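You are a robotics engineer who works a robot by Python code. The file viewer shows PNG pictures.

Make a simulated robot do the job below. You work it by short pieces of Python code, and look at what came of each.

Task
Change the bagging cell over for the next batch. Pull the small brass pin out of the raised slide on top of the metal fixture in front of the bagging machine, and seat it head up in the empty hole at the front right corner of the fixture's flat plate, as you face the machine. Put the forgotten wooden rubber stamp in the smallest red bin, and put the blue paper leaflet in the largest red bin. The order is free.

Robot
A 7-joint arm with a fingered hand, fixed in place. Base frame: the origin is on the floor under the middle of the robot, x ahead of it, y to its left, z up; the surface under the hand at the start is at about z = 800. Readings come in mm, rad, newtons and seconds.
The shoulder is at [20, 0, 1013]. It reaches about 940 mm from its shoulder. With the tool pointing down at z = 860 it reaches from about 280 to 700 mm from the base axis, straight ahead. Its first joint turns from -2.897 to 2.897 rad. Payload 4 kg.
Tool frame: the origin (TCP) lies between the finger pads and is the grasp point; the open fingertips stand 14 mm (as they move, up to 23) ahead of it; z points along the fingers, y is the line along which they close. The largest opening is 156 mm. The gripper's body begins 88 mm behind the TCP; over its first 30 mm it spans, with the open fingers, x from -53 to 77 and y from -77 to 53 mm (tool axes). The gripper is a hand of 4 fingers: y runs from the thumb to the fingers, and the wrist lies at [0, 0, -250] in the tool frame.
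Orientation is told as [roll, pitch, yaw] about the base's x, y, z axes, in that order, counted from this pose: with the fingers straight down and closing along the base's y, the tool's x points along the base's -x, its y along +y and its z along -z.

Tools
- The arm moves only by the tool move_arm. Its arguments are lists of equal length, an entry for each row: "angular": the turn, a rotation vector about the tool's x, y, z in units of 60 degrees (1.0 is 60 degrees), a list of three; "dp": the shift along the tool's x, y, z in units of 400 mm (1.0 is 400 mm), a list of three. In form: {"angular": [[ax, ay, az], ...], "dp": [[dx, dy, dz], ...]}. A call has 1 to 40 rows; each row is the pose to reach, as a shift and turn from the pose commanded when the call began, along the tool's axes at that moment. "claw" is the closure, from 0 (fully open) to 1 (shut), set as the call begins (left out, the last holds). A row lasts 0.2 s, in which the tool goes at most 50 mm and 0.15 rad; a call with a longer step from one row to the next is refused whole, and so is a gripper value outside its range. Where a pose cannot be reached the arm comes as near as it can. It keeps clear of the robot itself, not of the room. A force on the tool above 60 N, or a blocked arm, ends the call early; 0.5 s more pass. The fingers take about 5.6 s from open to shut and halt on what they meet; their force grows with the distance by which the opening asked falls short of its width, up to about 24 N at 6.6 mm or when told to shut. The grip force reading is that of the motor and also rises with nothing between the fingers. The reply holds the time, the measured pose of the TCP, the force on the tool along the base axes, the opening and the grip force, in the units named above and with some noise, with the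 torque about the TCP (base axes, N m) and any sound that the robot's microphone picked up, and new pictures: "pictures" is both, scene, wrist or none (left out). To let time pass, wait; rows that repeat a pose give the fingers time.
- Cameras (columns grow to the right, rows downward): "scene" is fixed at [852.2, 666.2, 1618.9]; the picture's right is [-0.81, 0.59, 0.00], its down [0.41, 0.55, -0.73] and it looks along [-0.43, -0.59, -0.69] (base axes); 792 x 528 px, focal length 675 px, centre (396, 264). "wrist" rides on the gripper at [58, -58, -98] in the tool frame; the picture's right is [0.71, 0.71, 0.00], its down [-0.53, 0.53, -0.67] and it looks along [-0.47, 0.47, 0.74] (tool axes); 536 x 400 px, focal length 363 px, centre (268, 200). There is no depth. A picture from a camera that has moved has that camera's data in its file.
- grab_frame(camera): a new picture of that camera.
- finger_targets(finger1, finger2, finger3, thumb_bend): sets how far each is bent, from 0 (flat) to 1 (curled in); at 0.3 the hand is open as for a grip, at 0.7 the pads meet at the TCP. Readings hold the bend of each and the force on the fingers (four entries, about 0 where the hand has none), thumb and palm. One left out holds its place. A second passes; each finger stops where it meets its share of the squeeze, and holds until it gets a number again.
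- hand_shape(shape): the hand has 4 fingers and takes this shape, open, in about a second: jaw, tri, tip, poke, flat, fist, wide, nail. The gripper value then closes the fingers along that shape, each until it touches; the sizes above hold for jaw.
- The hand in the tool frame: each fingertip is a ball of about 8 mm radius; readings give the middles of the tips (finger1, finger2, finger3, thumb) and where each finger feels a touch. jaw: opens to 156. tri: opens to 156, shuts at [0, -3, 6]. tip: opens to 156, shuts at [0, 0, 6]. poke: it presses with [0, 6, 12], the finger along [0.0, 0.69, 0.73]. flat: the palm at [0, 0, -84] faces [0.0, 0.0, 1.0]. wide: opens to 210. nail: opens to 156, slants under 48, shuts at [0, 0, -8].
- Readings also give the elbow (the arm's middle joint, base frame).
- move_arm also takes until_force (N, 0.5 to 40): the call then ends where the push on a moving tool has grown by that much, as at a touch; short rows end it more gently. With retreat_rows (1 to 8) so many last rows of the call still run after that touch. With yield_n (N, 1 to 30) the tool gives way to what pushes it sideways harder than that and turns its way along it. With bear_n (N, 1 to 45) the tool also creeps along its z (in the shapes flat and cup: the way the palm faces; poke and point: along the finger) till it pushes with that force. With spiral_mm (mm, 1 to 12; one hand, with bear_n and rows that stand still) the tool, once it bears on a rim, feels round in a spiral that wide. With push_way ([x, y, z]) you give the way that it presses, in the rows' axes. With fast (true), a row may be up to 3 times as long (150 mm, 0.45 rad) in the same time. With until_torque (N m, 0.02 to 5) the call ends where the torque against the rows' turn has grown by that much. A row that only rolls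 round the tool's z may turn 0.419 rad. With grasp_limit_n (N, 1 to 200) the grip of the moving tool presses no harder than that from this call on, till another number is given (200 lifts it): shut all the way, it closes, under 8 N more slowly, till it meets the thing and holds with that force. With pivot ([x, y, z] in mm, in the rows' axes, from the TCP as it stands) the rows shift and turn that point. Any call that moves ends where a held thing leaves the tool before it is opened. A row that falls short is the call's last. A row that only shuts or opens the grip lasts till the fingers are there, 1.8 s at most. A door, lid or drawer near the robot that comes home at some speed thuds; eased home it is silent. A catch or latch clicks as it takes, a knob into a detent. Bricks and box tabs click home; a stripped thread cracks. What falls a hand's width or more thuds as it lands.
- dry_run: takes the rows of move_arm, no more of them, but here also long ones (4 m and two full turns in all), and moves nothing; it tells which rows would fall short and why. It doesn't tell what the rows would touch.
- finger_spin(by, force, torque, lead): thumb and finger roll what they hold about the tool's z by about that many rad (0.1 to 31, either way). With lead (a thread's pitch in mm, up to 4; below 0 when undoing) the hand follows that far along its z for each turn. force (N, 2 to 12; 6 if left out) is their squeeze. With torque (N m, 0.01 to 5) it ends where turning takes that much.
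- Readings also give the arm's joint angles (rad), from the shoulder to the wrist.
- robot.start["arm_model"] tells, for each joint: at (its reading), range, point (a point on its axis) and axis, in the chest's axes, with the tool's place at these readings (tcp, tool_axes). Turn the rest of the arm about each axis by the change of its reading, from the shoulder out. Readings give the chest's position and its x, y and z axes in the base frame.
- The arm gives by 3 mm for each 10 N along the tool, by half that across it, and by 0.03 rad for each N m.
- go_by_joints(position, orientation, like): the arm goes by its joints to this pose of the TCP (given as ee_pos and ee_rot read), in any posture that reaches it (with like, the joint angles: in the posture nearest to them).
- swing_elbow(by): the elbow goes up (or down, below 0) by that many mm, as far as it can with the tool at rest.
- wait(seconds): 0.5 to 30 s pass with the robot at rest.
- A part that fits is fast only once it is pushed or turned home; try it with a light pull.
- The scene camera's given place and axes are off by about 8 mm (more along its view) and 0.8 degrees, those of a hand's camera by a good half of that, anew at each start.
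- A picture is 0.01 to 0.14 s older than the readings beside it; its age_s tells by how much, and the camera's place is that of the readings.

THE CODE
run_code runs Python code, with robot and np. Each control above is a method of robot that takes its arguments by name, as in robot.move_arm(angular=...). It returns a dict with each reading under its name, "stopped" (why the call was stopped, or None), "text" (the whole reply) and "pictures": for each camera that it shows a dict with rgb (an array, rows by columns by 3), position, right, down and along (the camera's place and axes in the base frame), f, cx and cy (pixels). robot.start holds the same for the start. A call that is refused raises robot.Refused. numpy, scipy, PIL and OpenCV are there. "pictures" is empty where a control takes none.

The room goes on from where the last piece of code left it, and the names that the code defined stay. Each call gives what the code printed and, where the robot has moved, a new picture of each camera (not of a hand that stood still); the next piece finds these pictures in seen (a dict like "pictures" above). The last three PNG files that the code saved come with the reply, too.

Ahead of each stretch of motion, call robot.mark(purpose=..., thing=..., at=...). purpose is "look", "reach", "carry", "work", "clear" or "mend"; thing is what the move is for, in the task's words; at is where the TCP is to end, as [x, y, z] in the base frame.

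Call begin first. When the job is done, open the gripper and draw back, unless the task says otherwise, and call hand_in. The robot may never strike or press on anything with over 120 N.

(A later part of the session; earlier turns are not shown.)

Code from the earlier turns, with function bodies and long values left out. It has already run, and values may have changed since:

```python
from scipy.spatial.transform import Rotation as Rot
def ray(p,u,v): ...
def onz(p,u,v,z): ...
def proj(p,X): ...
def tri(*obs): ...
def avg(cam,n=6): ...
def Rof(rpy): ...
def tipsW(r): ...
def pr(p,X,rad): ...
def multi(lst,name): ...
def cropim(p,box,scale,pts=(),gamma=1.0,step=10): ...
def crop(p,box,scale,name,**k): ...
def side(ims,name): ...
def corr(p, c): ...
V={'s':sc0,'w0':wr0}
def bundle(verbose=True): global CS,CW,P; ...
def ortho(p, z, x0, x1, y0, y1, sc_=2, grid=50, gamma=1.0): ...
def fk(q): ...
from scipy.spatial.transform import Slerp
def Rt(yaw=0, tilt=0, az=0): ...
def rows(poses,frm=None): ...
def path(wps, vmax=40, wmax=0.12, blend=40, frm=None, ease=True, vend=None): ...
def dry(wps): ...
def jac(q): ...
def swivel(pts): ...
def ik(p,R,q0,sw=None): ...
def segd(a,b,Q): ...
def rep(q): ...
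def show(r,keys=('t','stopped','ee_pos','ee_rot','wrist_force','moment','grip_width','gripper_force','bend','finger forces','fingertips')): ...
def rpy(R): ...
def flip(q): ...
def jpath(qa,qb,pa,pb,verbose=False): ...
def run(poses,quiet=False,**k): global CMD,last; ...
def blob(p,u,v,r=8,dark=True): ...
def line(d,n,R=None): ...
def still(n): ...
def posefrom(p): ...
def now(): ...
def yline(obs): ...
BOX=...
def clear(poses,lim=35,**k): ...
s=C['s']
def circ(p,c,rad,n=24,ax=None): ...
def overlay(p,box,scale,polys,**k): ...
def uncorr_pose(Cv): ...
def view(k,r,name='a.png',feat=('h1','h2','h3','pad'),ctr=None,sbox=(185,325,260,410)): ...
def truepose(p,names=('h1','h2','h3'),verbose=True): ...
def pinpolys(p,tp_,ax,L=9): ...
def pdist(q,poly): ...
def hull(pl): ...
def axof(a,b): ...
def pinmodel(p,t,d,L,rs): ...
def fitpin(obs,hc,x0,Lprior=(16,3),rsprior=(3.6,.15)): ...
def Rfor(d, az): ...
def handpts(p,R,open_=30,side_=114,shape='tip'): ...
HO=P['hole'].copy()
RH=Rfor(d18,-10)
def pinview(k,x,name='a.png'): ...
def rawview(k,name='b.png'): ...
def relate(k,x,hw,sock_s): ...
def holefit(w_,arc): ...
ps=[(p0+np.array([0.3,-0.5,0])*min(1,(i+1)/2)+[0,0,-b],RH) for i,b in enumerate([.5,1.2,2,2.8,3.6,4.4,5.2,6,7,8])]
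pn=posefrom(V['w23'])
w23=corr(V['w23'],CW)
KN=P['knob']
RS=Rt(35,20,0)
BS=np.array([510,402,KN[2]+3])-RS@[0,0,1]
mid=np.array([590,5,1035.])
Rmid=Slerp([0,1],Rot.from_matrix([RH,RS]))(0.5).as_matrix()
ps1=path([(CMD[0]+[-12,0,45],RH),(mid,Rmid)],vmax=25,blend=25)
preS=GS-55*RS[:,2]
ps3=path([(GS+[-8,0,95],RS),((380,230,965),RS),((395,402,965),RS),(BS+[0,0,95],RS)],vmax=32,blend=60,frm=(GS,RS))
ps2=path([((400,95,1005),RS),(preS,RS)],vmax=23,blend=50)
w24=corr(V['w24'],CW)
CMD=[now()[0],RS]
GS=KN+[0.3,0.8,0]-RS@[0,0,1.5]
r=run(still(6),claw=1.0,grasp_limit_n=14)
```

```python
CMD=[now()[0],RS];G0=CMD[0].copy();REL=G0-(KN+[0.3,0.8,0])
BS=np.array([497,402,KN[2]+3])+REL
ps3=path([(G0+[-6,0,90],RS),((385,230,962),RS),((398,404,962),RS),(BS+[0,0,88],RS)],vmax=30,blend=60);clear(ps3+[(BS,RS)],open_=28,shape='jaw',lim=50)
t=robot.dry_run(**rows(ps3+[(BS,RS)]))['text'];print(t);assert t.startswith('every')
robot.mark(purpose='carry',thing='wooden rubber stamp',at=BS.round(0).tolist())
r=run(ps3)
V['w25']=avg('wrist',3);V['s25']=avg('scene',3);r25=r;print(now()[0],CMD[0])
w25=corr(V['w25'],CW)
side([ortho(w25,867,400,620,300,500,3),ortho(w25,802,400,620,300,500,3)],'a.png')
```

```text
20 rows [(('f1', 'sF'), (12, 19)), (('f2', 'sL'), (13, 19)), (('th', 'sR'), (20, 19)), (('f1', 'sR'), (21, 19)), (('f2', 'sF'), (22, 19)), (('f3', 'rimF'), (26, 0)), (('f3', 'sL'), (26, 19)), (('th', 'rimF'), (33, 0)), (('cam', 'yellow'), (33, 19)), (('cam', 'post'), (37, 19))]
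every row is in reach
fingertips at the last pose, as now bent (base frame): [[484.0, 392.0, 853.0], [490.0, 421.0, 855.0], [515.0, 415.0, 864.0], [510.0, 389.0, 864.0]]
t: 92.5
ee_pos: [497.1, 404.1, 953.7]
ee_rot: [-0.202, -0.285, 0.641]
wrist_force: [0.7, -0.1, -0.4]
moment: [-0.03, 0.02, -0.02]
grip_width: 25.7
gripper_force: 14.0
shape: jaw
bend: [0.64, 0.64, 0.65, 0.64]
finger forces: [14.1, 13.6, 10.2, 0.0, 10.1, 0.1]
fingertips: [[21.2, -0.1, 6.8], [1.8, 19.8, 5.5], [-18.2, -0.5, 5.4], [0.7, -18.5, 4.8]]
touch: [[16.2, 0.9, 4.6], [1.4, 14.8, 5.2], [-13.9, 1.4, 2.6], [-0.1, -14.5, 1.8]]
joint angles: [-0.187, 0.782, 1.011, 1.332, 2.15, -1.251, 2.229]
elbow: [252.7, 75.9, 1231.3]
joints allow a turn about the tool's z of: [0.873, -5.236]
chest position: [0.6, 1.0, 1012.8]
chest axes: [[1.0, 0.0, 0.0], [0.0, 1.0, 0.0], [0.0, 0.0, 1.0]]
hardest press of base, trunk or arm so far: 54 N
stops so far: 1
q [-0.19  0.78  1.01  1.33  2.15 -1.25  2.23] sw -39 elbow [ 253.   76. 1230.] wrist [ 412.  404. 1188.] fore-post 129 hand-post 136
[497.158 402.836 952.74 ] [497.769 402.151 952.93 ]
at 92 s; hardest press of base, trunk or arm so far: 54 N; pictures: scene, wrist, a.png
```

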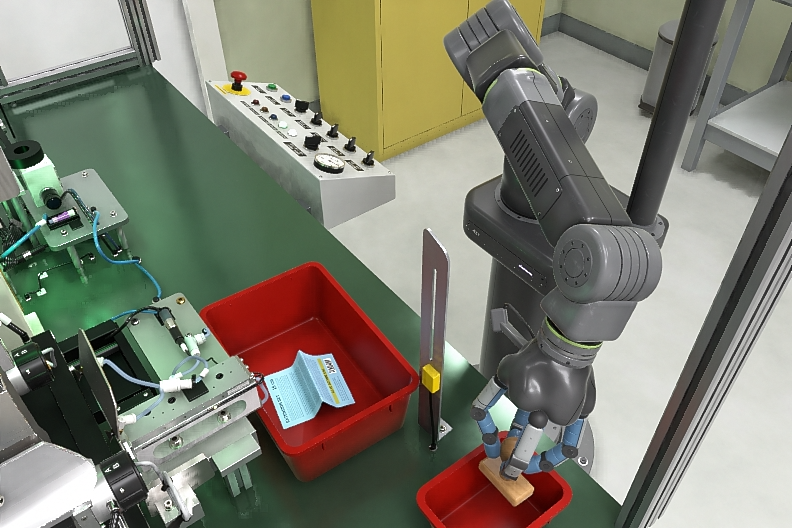

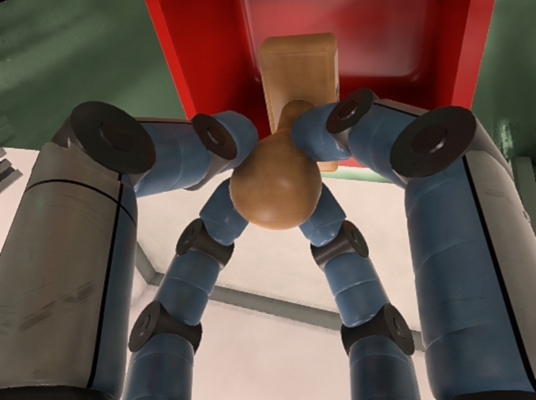

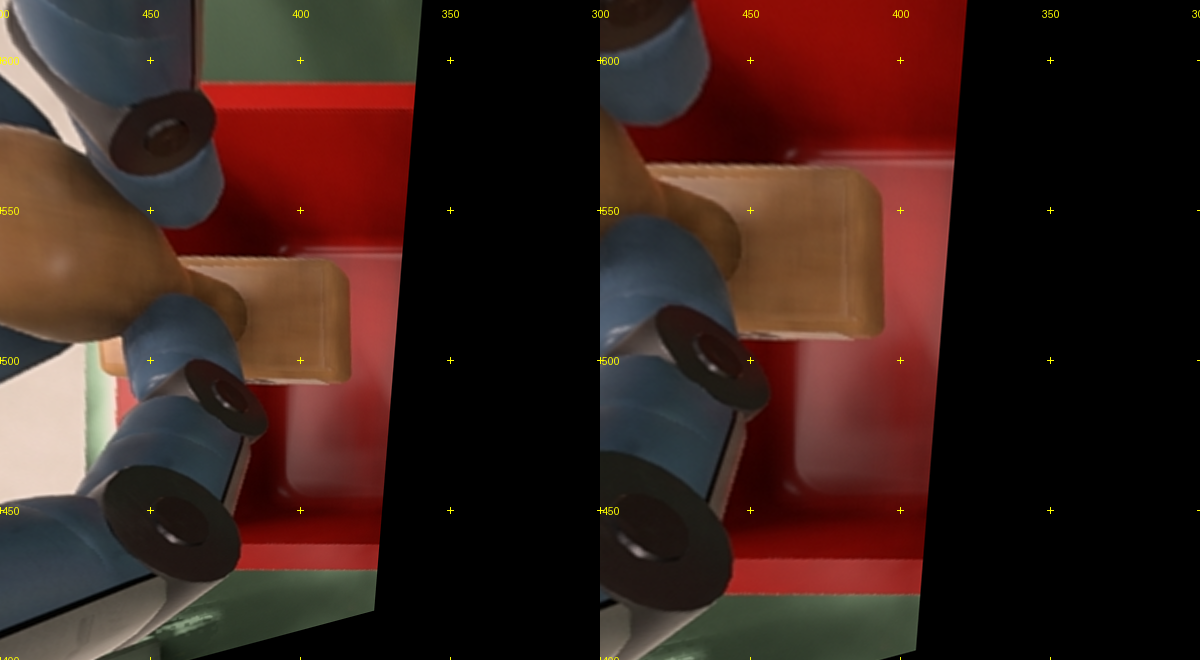

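```python
r=run(path([(CMD[0]+[1,-1.5,-76],RS)],vmax=16),quiet=True);print(r['stopped'],r['ee_pos'],r['wrist_force'],rep(np.array(r['joint angles'])))
assert not r['stopped']
r=run(line((0,0,-20),8),until_force=2.5);print(now()[0],G0)
```

```text
None [501.1, 402.9, 877.3] [0.2, -0.5, 0.2] q [-0.2   0.85  0.94  1.42  2.08 -1.12  2.32] sw -38 elbow [ 269.   81. 1211.] wrist [ 414.  402. 1112.] fore-post 115 hand-post 133
** CMD resynced
t: 96.2
ee_pos: [499.8, 402.1, 863.5]
ee_rot: [-0.202, -0.285, 0.641]
wrist_force: [-0.3, -0.5, -0.5]
moment: [-0.02, 0.02, -0.02]
grip_width: 25.8
gripper_force: 13.9
shape: jaw
bend: [0.64, 0.65, 0.65, 0.64]
finger forces: [14.7, 14.1, 9.0, 0.0, 9.3, 0.0]
fingertips: [[19.9, 0.1, 4.7], [0.0, 19.3, 5.1], [-18.2, -0.5, 5.4], [0.7, -18.5, 4.8]]
touch: [[15.2, -0.2, 3.9], [-0.3, 13.9, 4.0], [-13.7, 0.2, 3.2], [-0.7, -13.4, 1.8]]
joint angles: [-0.204, 0.867, 0.922, 1.435, 2.063, -1.094, 2.332]
elbow: [271.5, 82.6, 1206.1]
joints allow a turn about the tool's z of: [0.698, -5.411]
chest position: [0.6, 1.0, 1012.8]
chest axes: [[1.0, 0.0, 0.0], [0.0, 1.0, 0.0], [0.0, 0.0, 1.0]]
hardest press of base, trunk or arm so far: 54 N
stops so far: 1
stopped in row 7: the force on the tool changed by as much as was asked; the commanded pose now lies on the row's line, as far along as the tool got
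q [-0.2   0.87  0.92  1.44  2.06 -1.09  2.33] sw -38 elbow [ 271.   82. 1207.] wrist [ 415.  402. 1098.] fore-post 114 hand-post 133
[499.01  400.724 863.756] [420.599  99.59  861.93 ]
at 96 s; hardest press of base, trunk or arm so far: 54 N; pictures: scene, wrist
```

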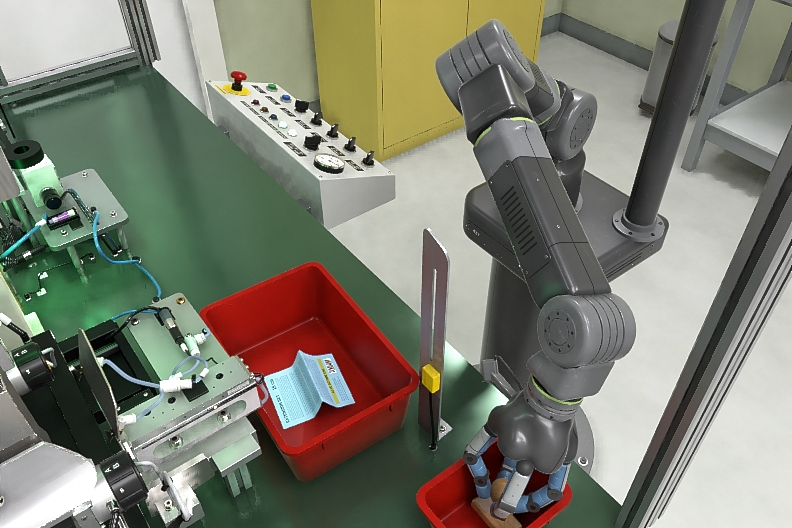

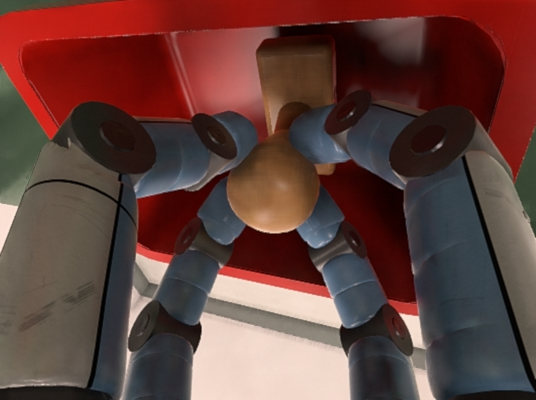

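```python
CMD=[now()[0],RS];end=CMD[0]-RS[:,2]*150
robot.mark(purpose='clear',thing='wooden rubber stamp',at=end.round(0).tolist())
r=run(still(4),claw=0.72,quiet=True);print(r['grip_width'],r['finger forces'],r['fingertips'])
assert r['grip_width']>38 and max(r['finger forces'])<0.5
ps=path([(CMD[0]-RS[:,2]*40,RS)],vmax=14);r=run(ps,quiet=True);print(r['stopped'],r['finger forces'])
ps=path([(end,RS)],vmax=20);clear(ps[:3],open_=75,shape='jaw');clear(ps[3:],open_=156,shape='jaw',lim=60)
r=run(ps,claw=0.0,grasp_limit_n=200)
V['s26']=avg('scene',5);V['w26']=avg('wrist',3)
side([cropim(V['s'],(130,220,600,528),1.8),cropim(V['s26'],(130,220,600,528),1.8)],'a.png')
side([cropim(V['s26'],(160,280,240,390),7),cropim(V['s26'],(410,410,590,528),6)],'b.png')
```

```text
44.0 [0.1, 0.5, 0.0, 0.0, 0.0, 0.0] [[30.6, 0.4, 5.6], [1.2, 29.9, 5.7], [-29.0, 0.8, 6.2], [0.7, -29.7, 5.6]]
Traceback (most recent call last):
  File "code52", line 5, in <module>
    assert r['grip_width']>38 and max(r['finger forces'])<0.5
           ^^^^^^^^^^^^^^^^^^^^^^^^^^^^^^^^^^^^^^^^^^^^^^^^^^
AssertionError
at 98 s; hardest press of base, trunk or arm so far: 54 N; pictures: scene, wrist
```

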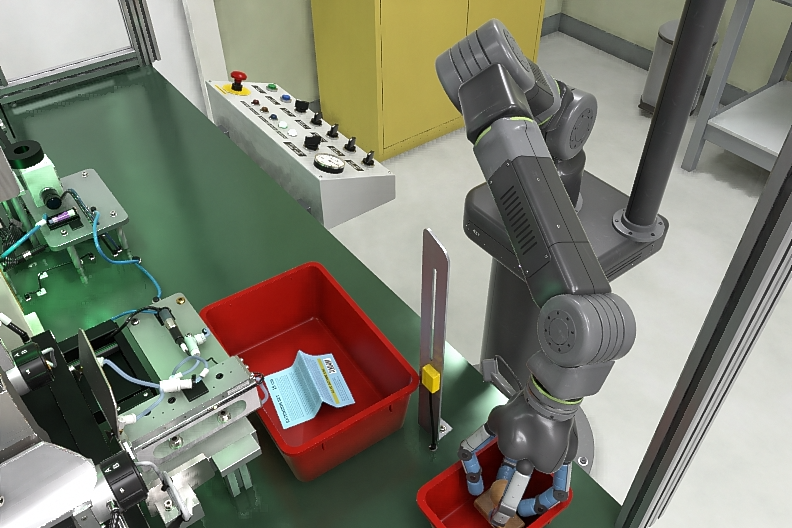

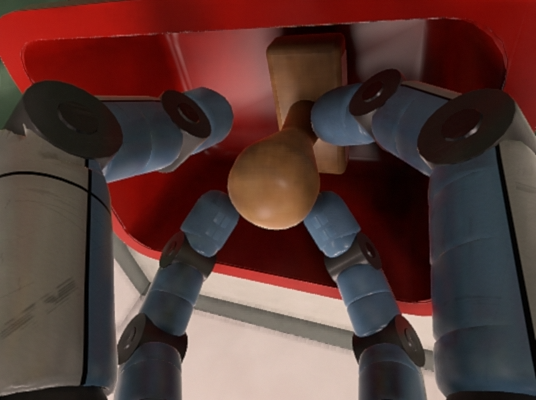

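```python
print(r.get('touch'))
ps=path([(CMD[0]-RS[:,2]*60+[0,-3,0],RS)],vmax=16);r=run(ps,quiet=True);print(r['stopped'],r['finger forces'])
end=CMD[0]-RS[:,2]*110
robot.mark(purpose='clear',thing='wooden rubber stamp',at=end.round(0).tolist())
ps=path([(end,RS)],vmax=20);clear(ps[:3],open_=75,shape='jaw');clear(ps[3:],open_=156,shape='jaw',lim=60)
r=run(ps,claw=0.0)
V['s26']=avg('scene',5);V['w26']=avg('wrist',3)
side([cropim(V['s'],(130,220,600,528),1.8),cropim(V['s26'],(130,220,600,528),1.8)],'a.png')
side([cropim(V['s26'],(160,280,240,390),7),cropim(V['s26'],(410,410,590,528),6)],'b.png')
```

```text
[None, [-4.0, 57.0, -17.6], None, None]
None [0.0, 0.0, 0.0, 0.1, 0.1, 0.0]
3 rows [(('f1', 'sF'), (31, 0))]
5 rows [(('th', 'post'), (31, 0)), (('f2', 'upright'), (43, 4)), (('th', 'yellow'), (44, 0))]
t: 101.6
ee_pos: [442.6, 398.6, 1022.6]
ee_rot: [-0.202, -0.287, 0.641]
wrist_force: [-1.3, 0.2, 0.0]
moment: [0.0, 0.01, 0.0]
grip_width: 155.4
gripper_force: 0.0
shape: jaw
bend: [0.3, 0.3, 0.3, 0.3]
finger forces: [0.0, 0.0, 0.1, 0.0, 0.0, 0.0]
fingertips: [[86.3, 0.3, 6.1], [-0.2, 85.9, 6.8], [-86.3, 0.2, 6.2], [-0.2, -85.8, 6.1]]
joint angles: [-0.148, 0.604, 1.084, 1.401, 2.276, -1.332, 2.239]
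elbow: [213.4, 60.2, 1268.8]
joints allow a turn about the tool's z of: [0.873, -5.411]
chest position: [0.6, 1.0, 1012.8]
chest axes: [[1.0, 0.0, 0.0], [0.0, 1.0, 0.0], [0.0, 0.0, 1.0]]
hardest press of base, trunk or arm so far: 54 N
stops so far: 1
q [-0.15  0.6   1.08  1.4   2.28 -1.33  2.24] sw -34 elbow [ 212.   62. 1271.] wrist [ 356.  399. 1258.] fore-post 199 hand-post 138
at 102 s; hardest press of base, trunk or arm so far: 54 N; pictures: scene, wrist, a.png, b.png
```

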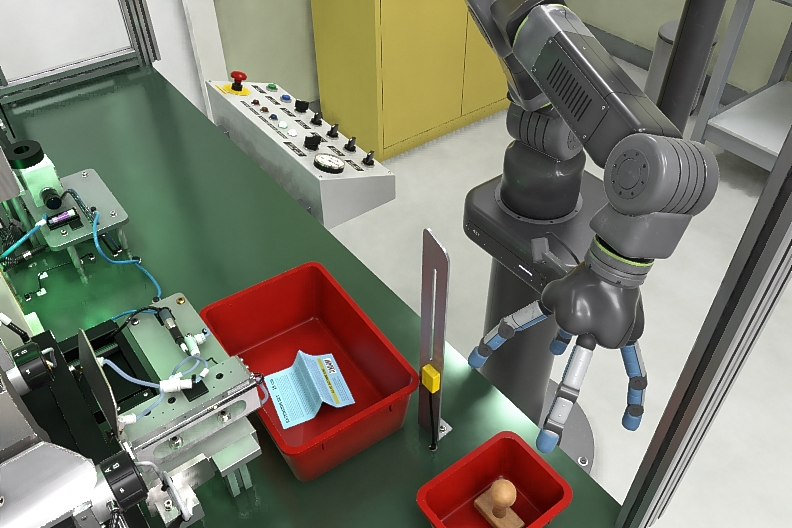

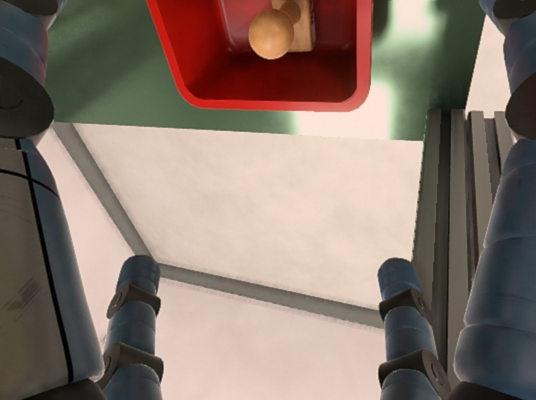

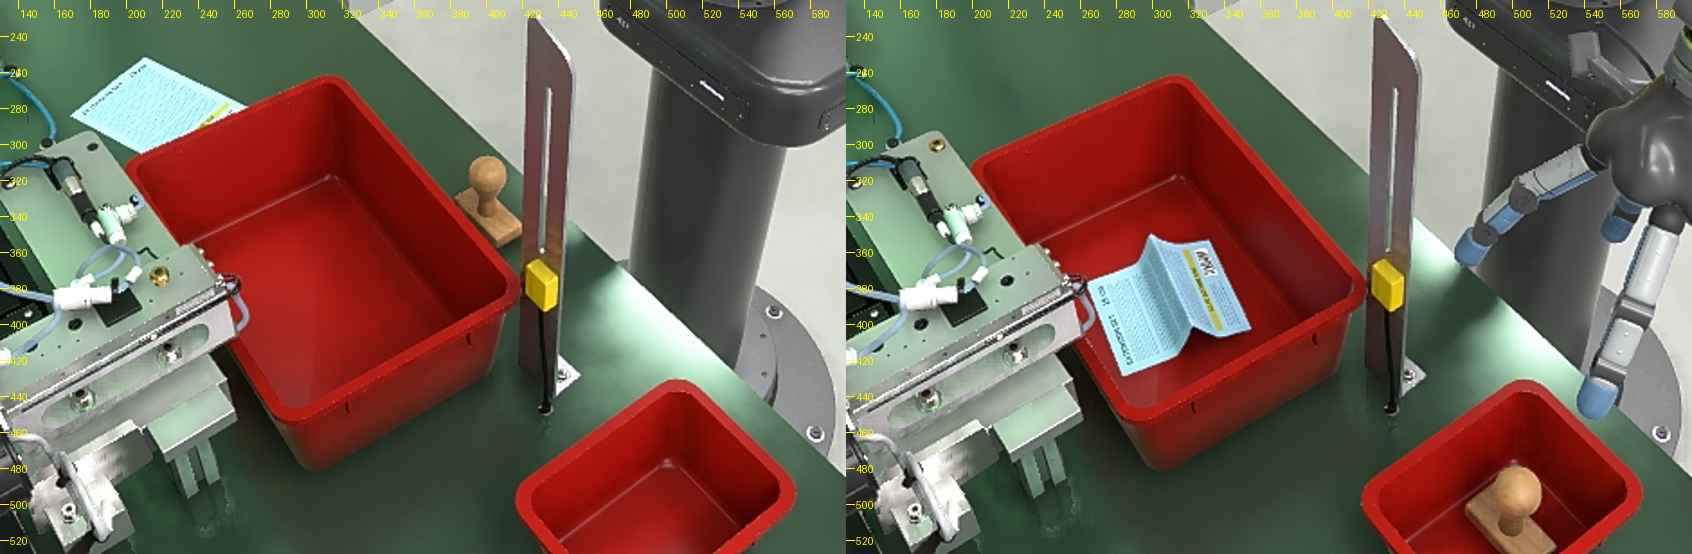

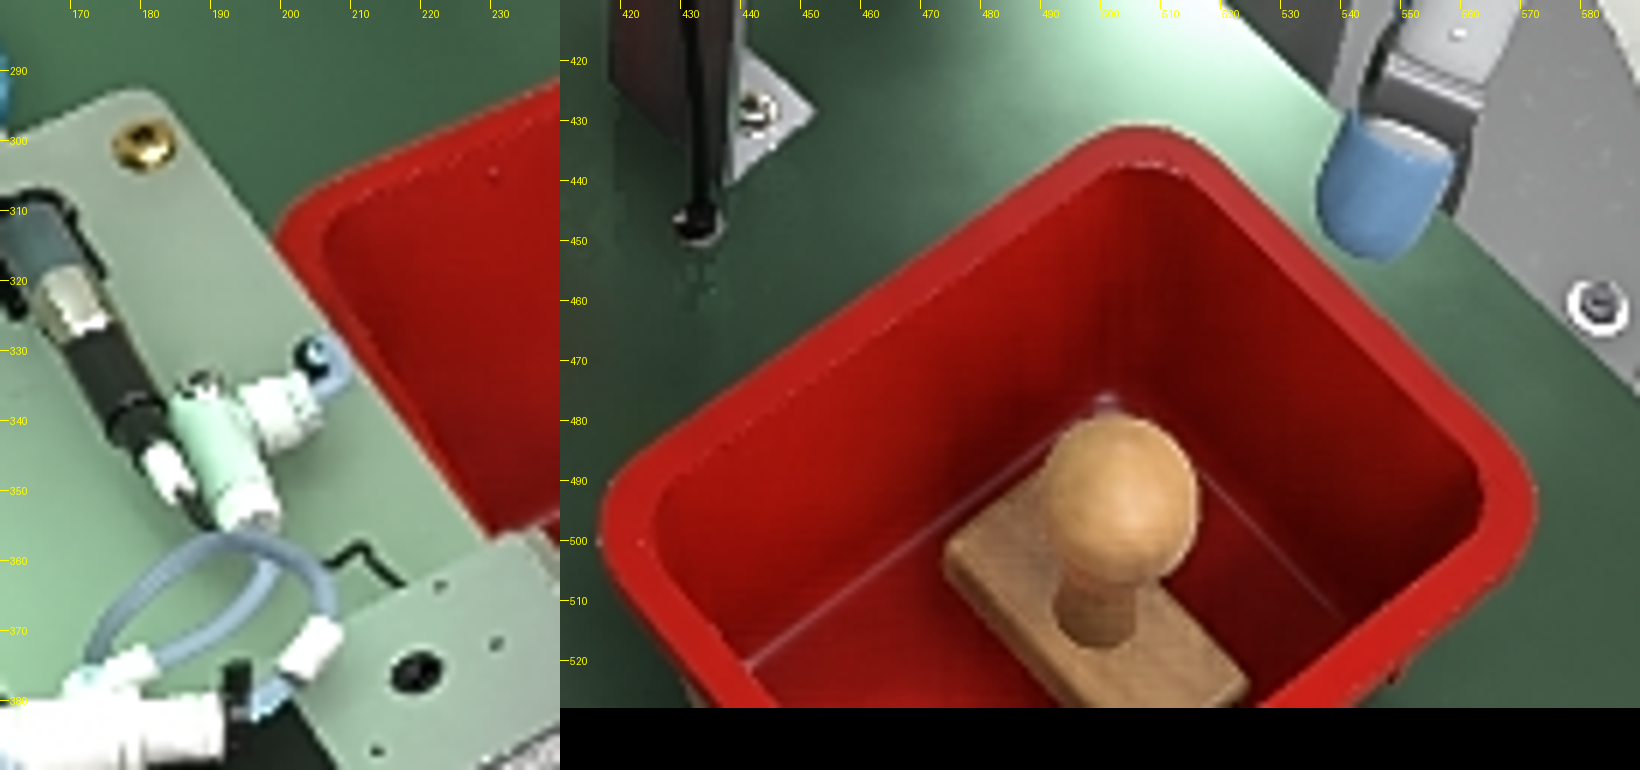

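Request:
hand_in()

```text
Handed in.
```

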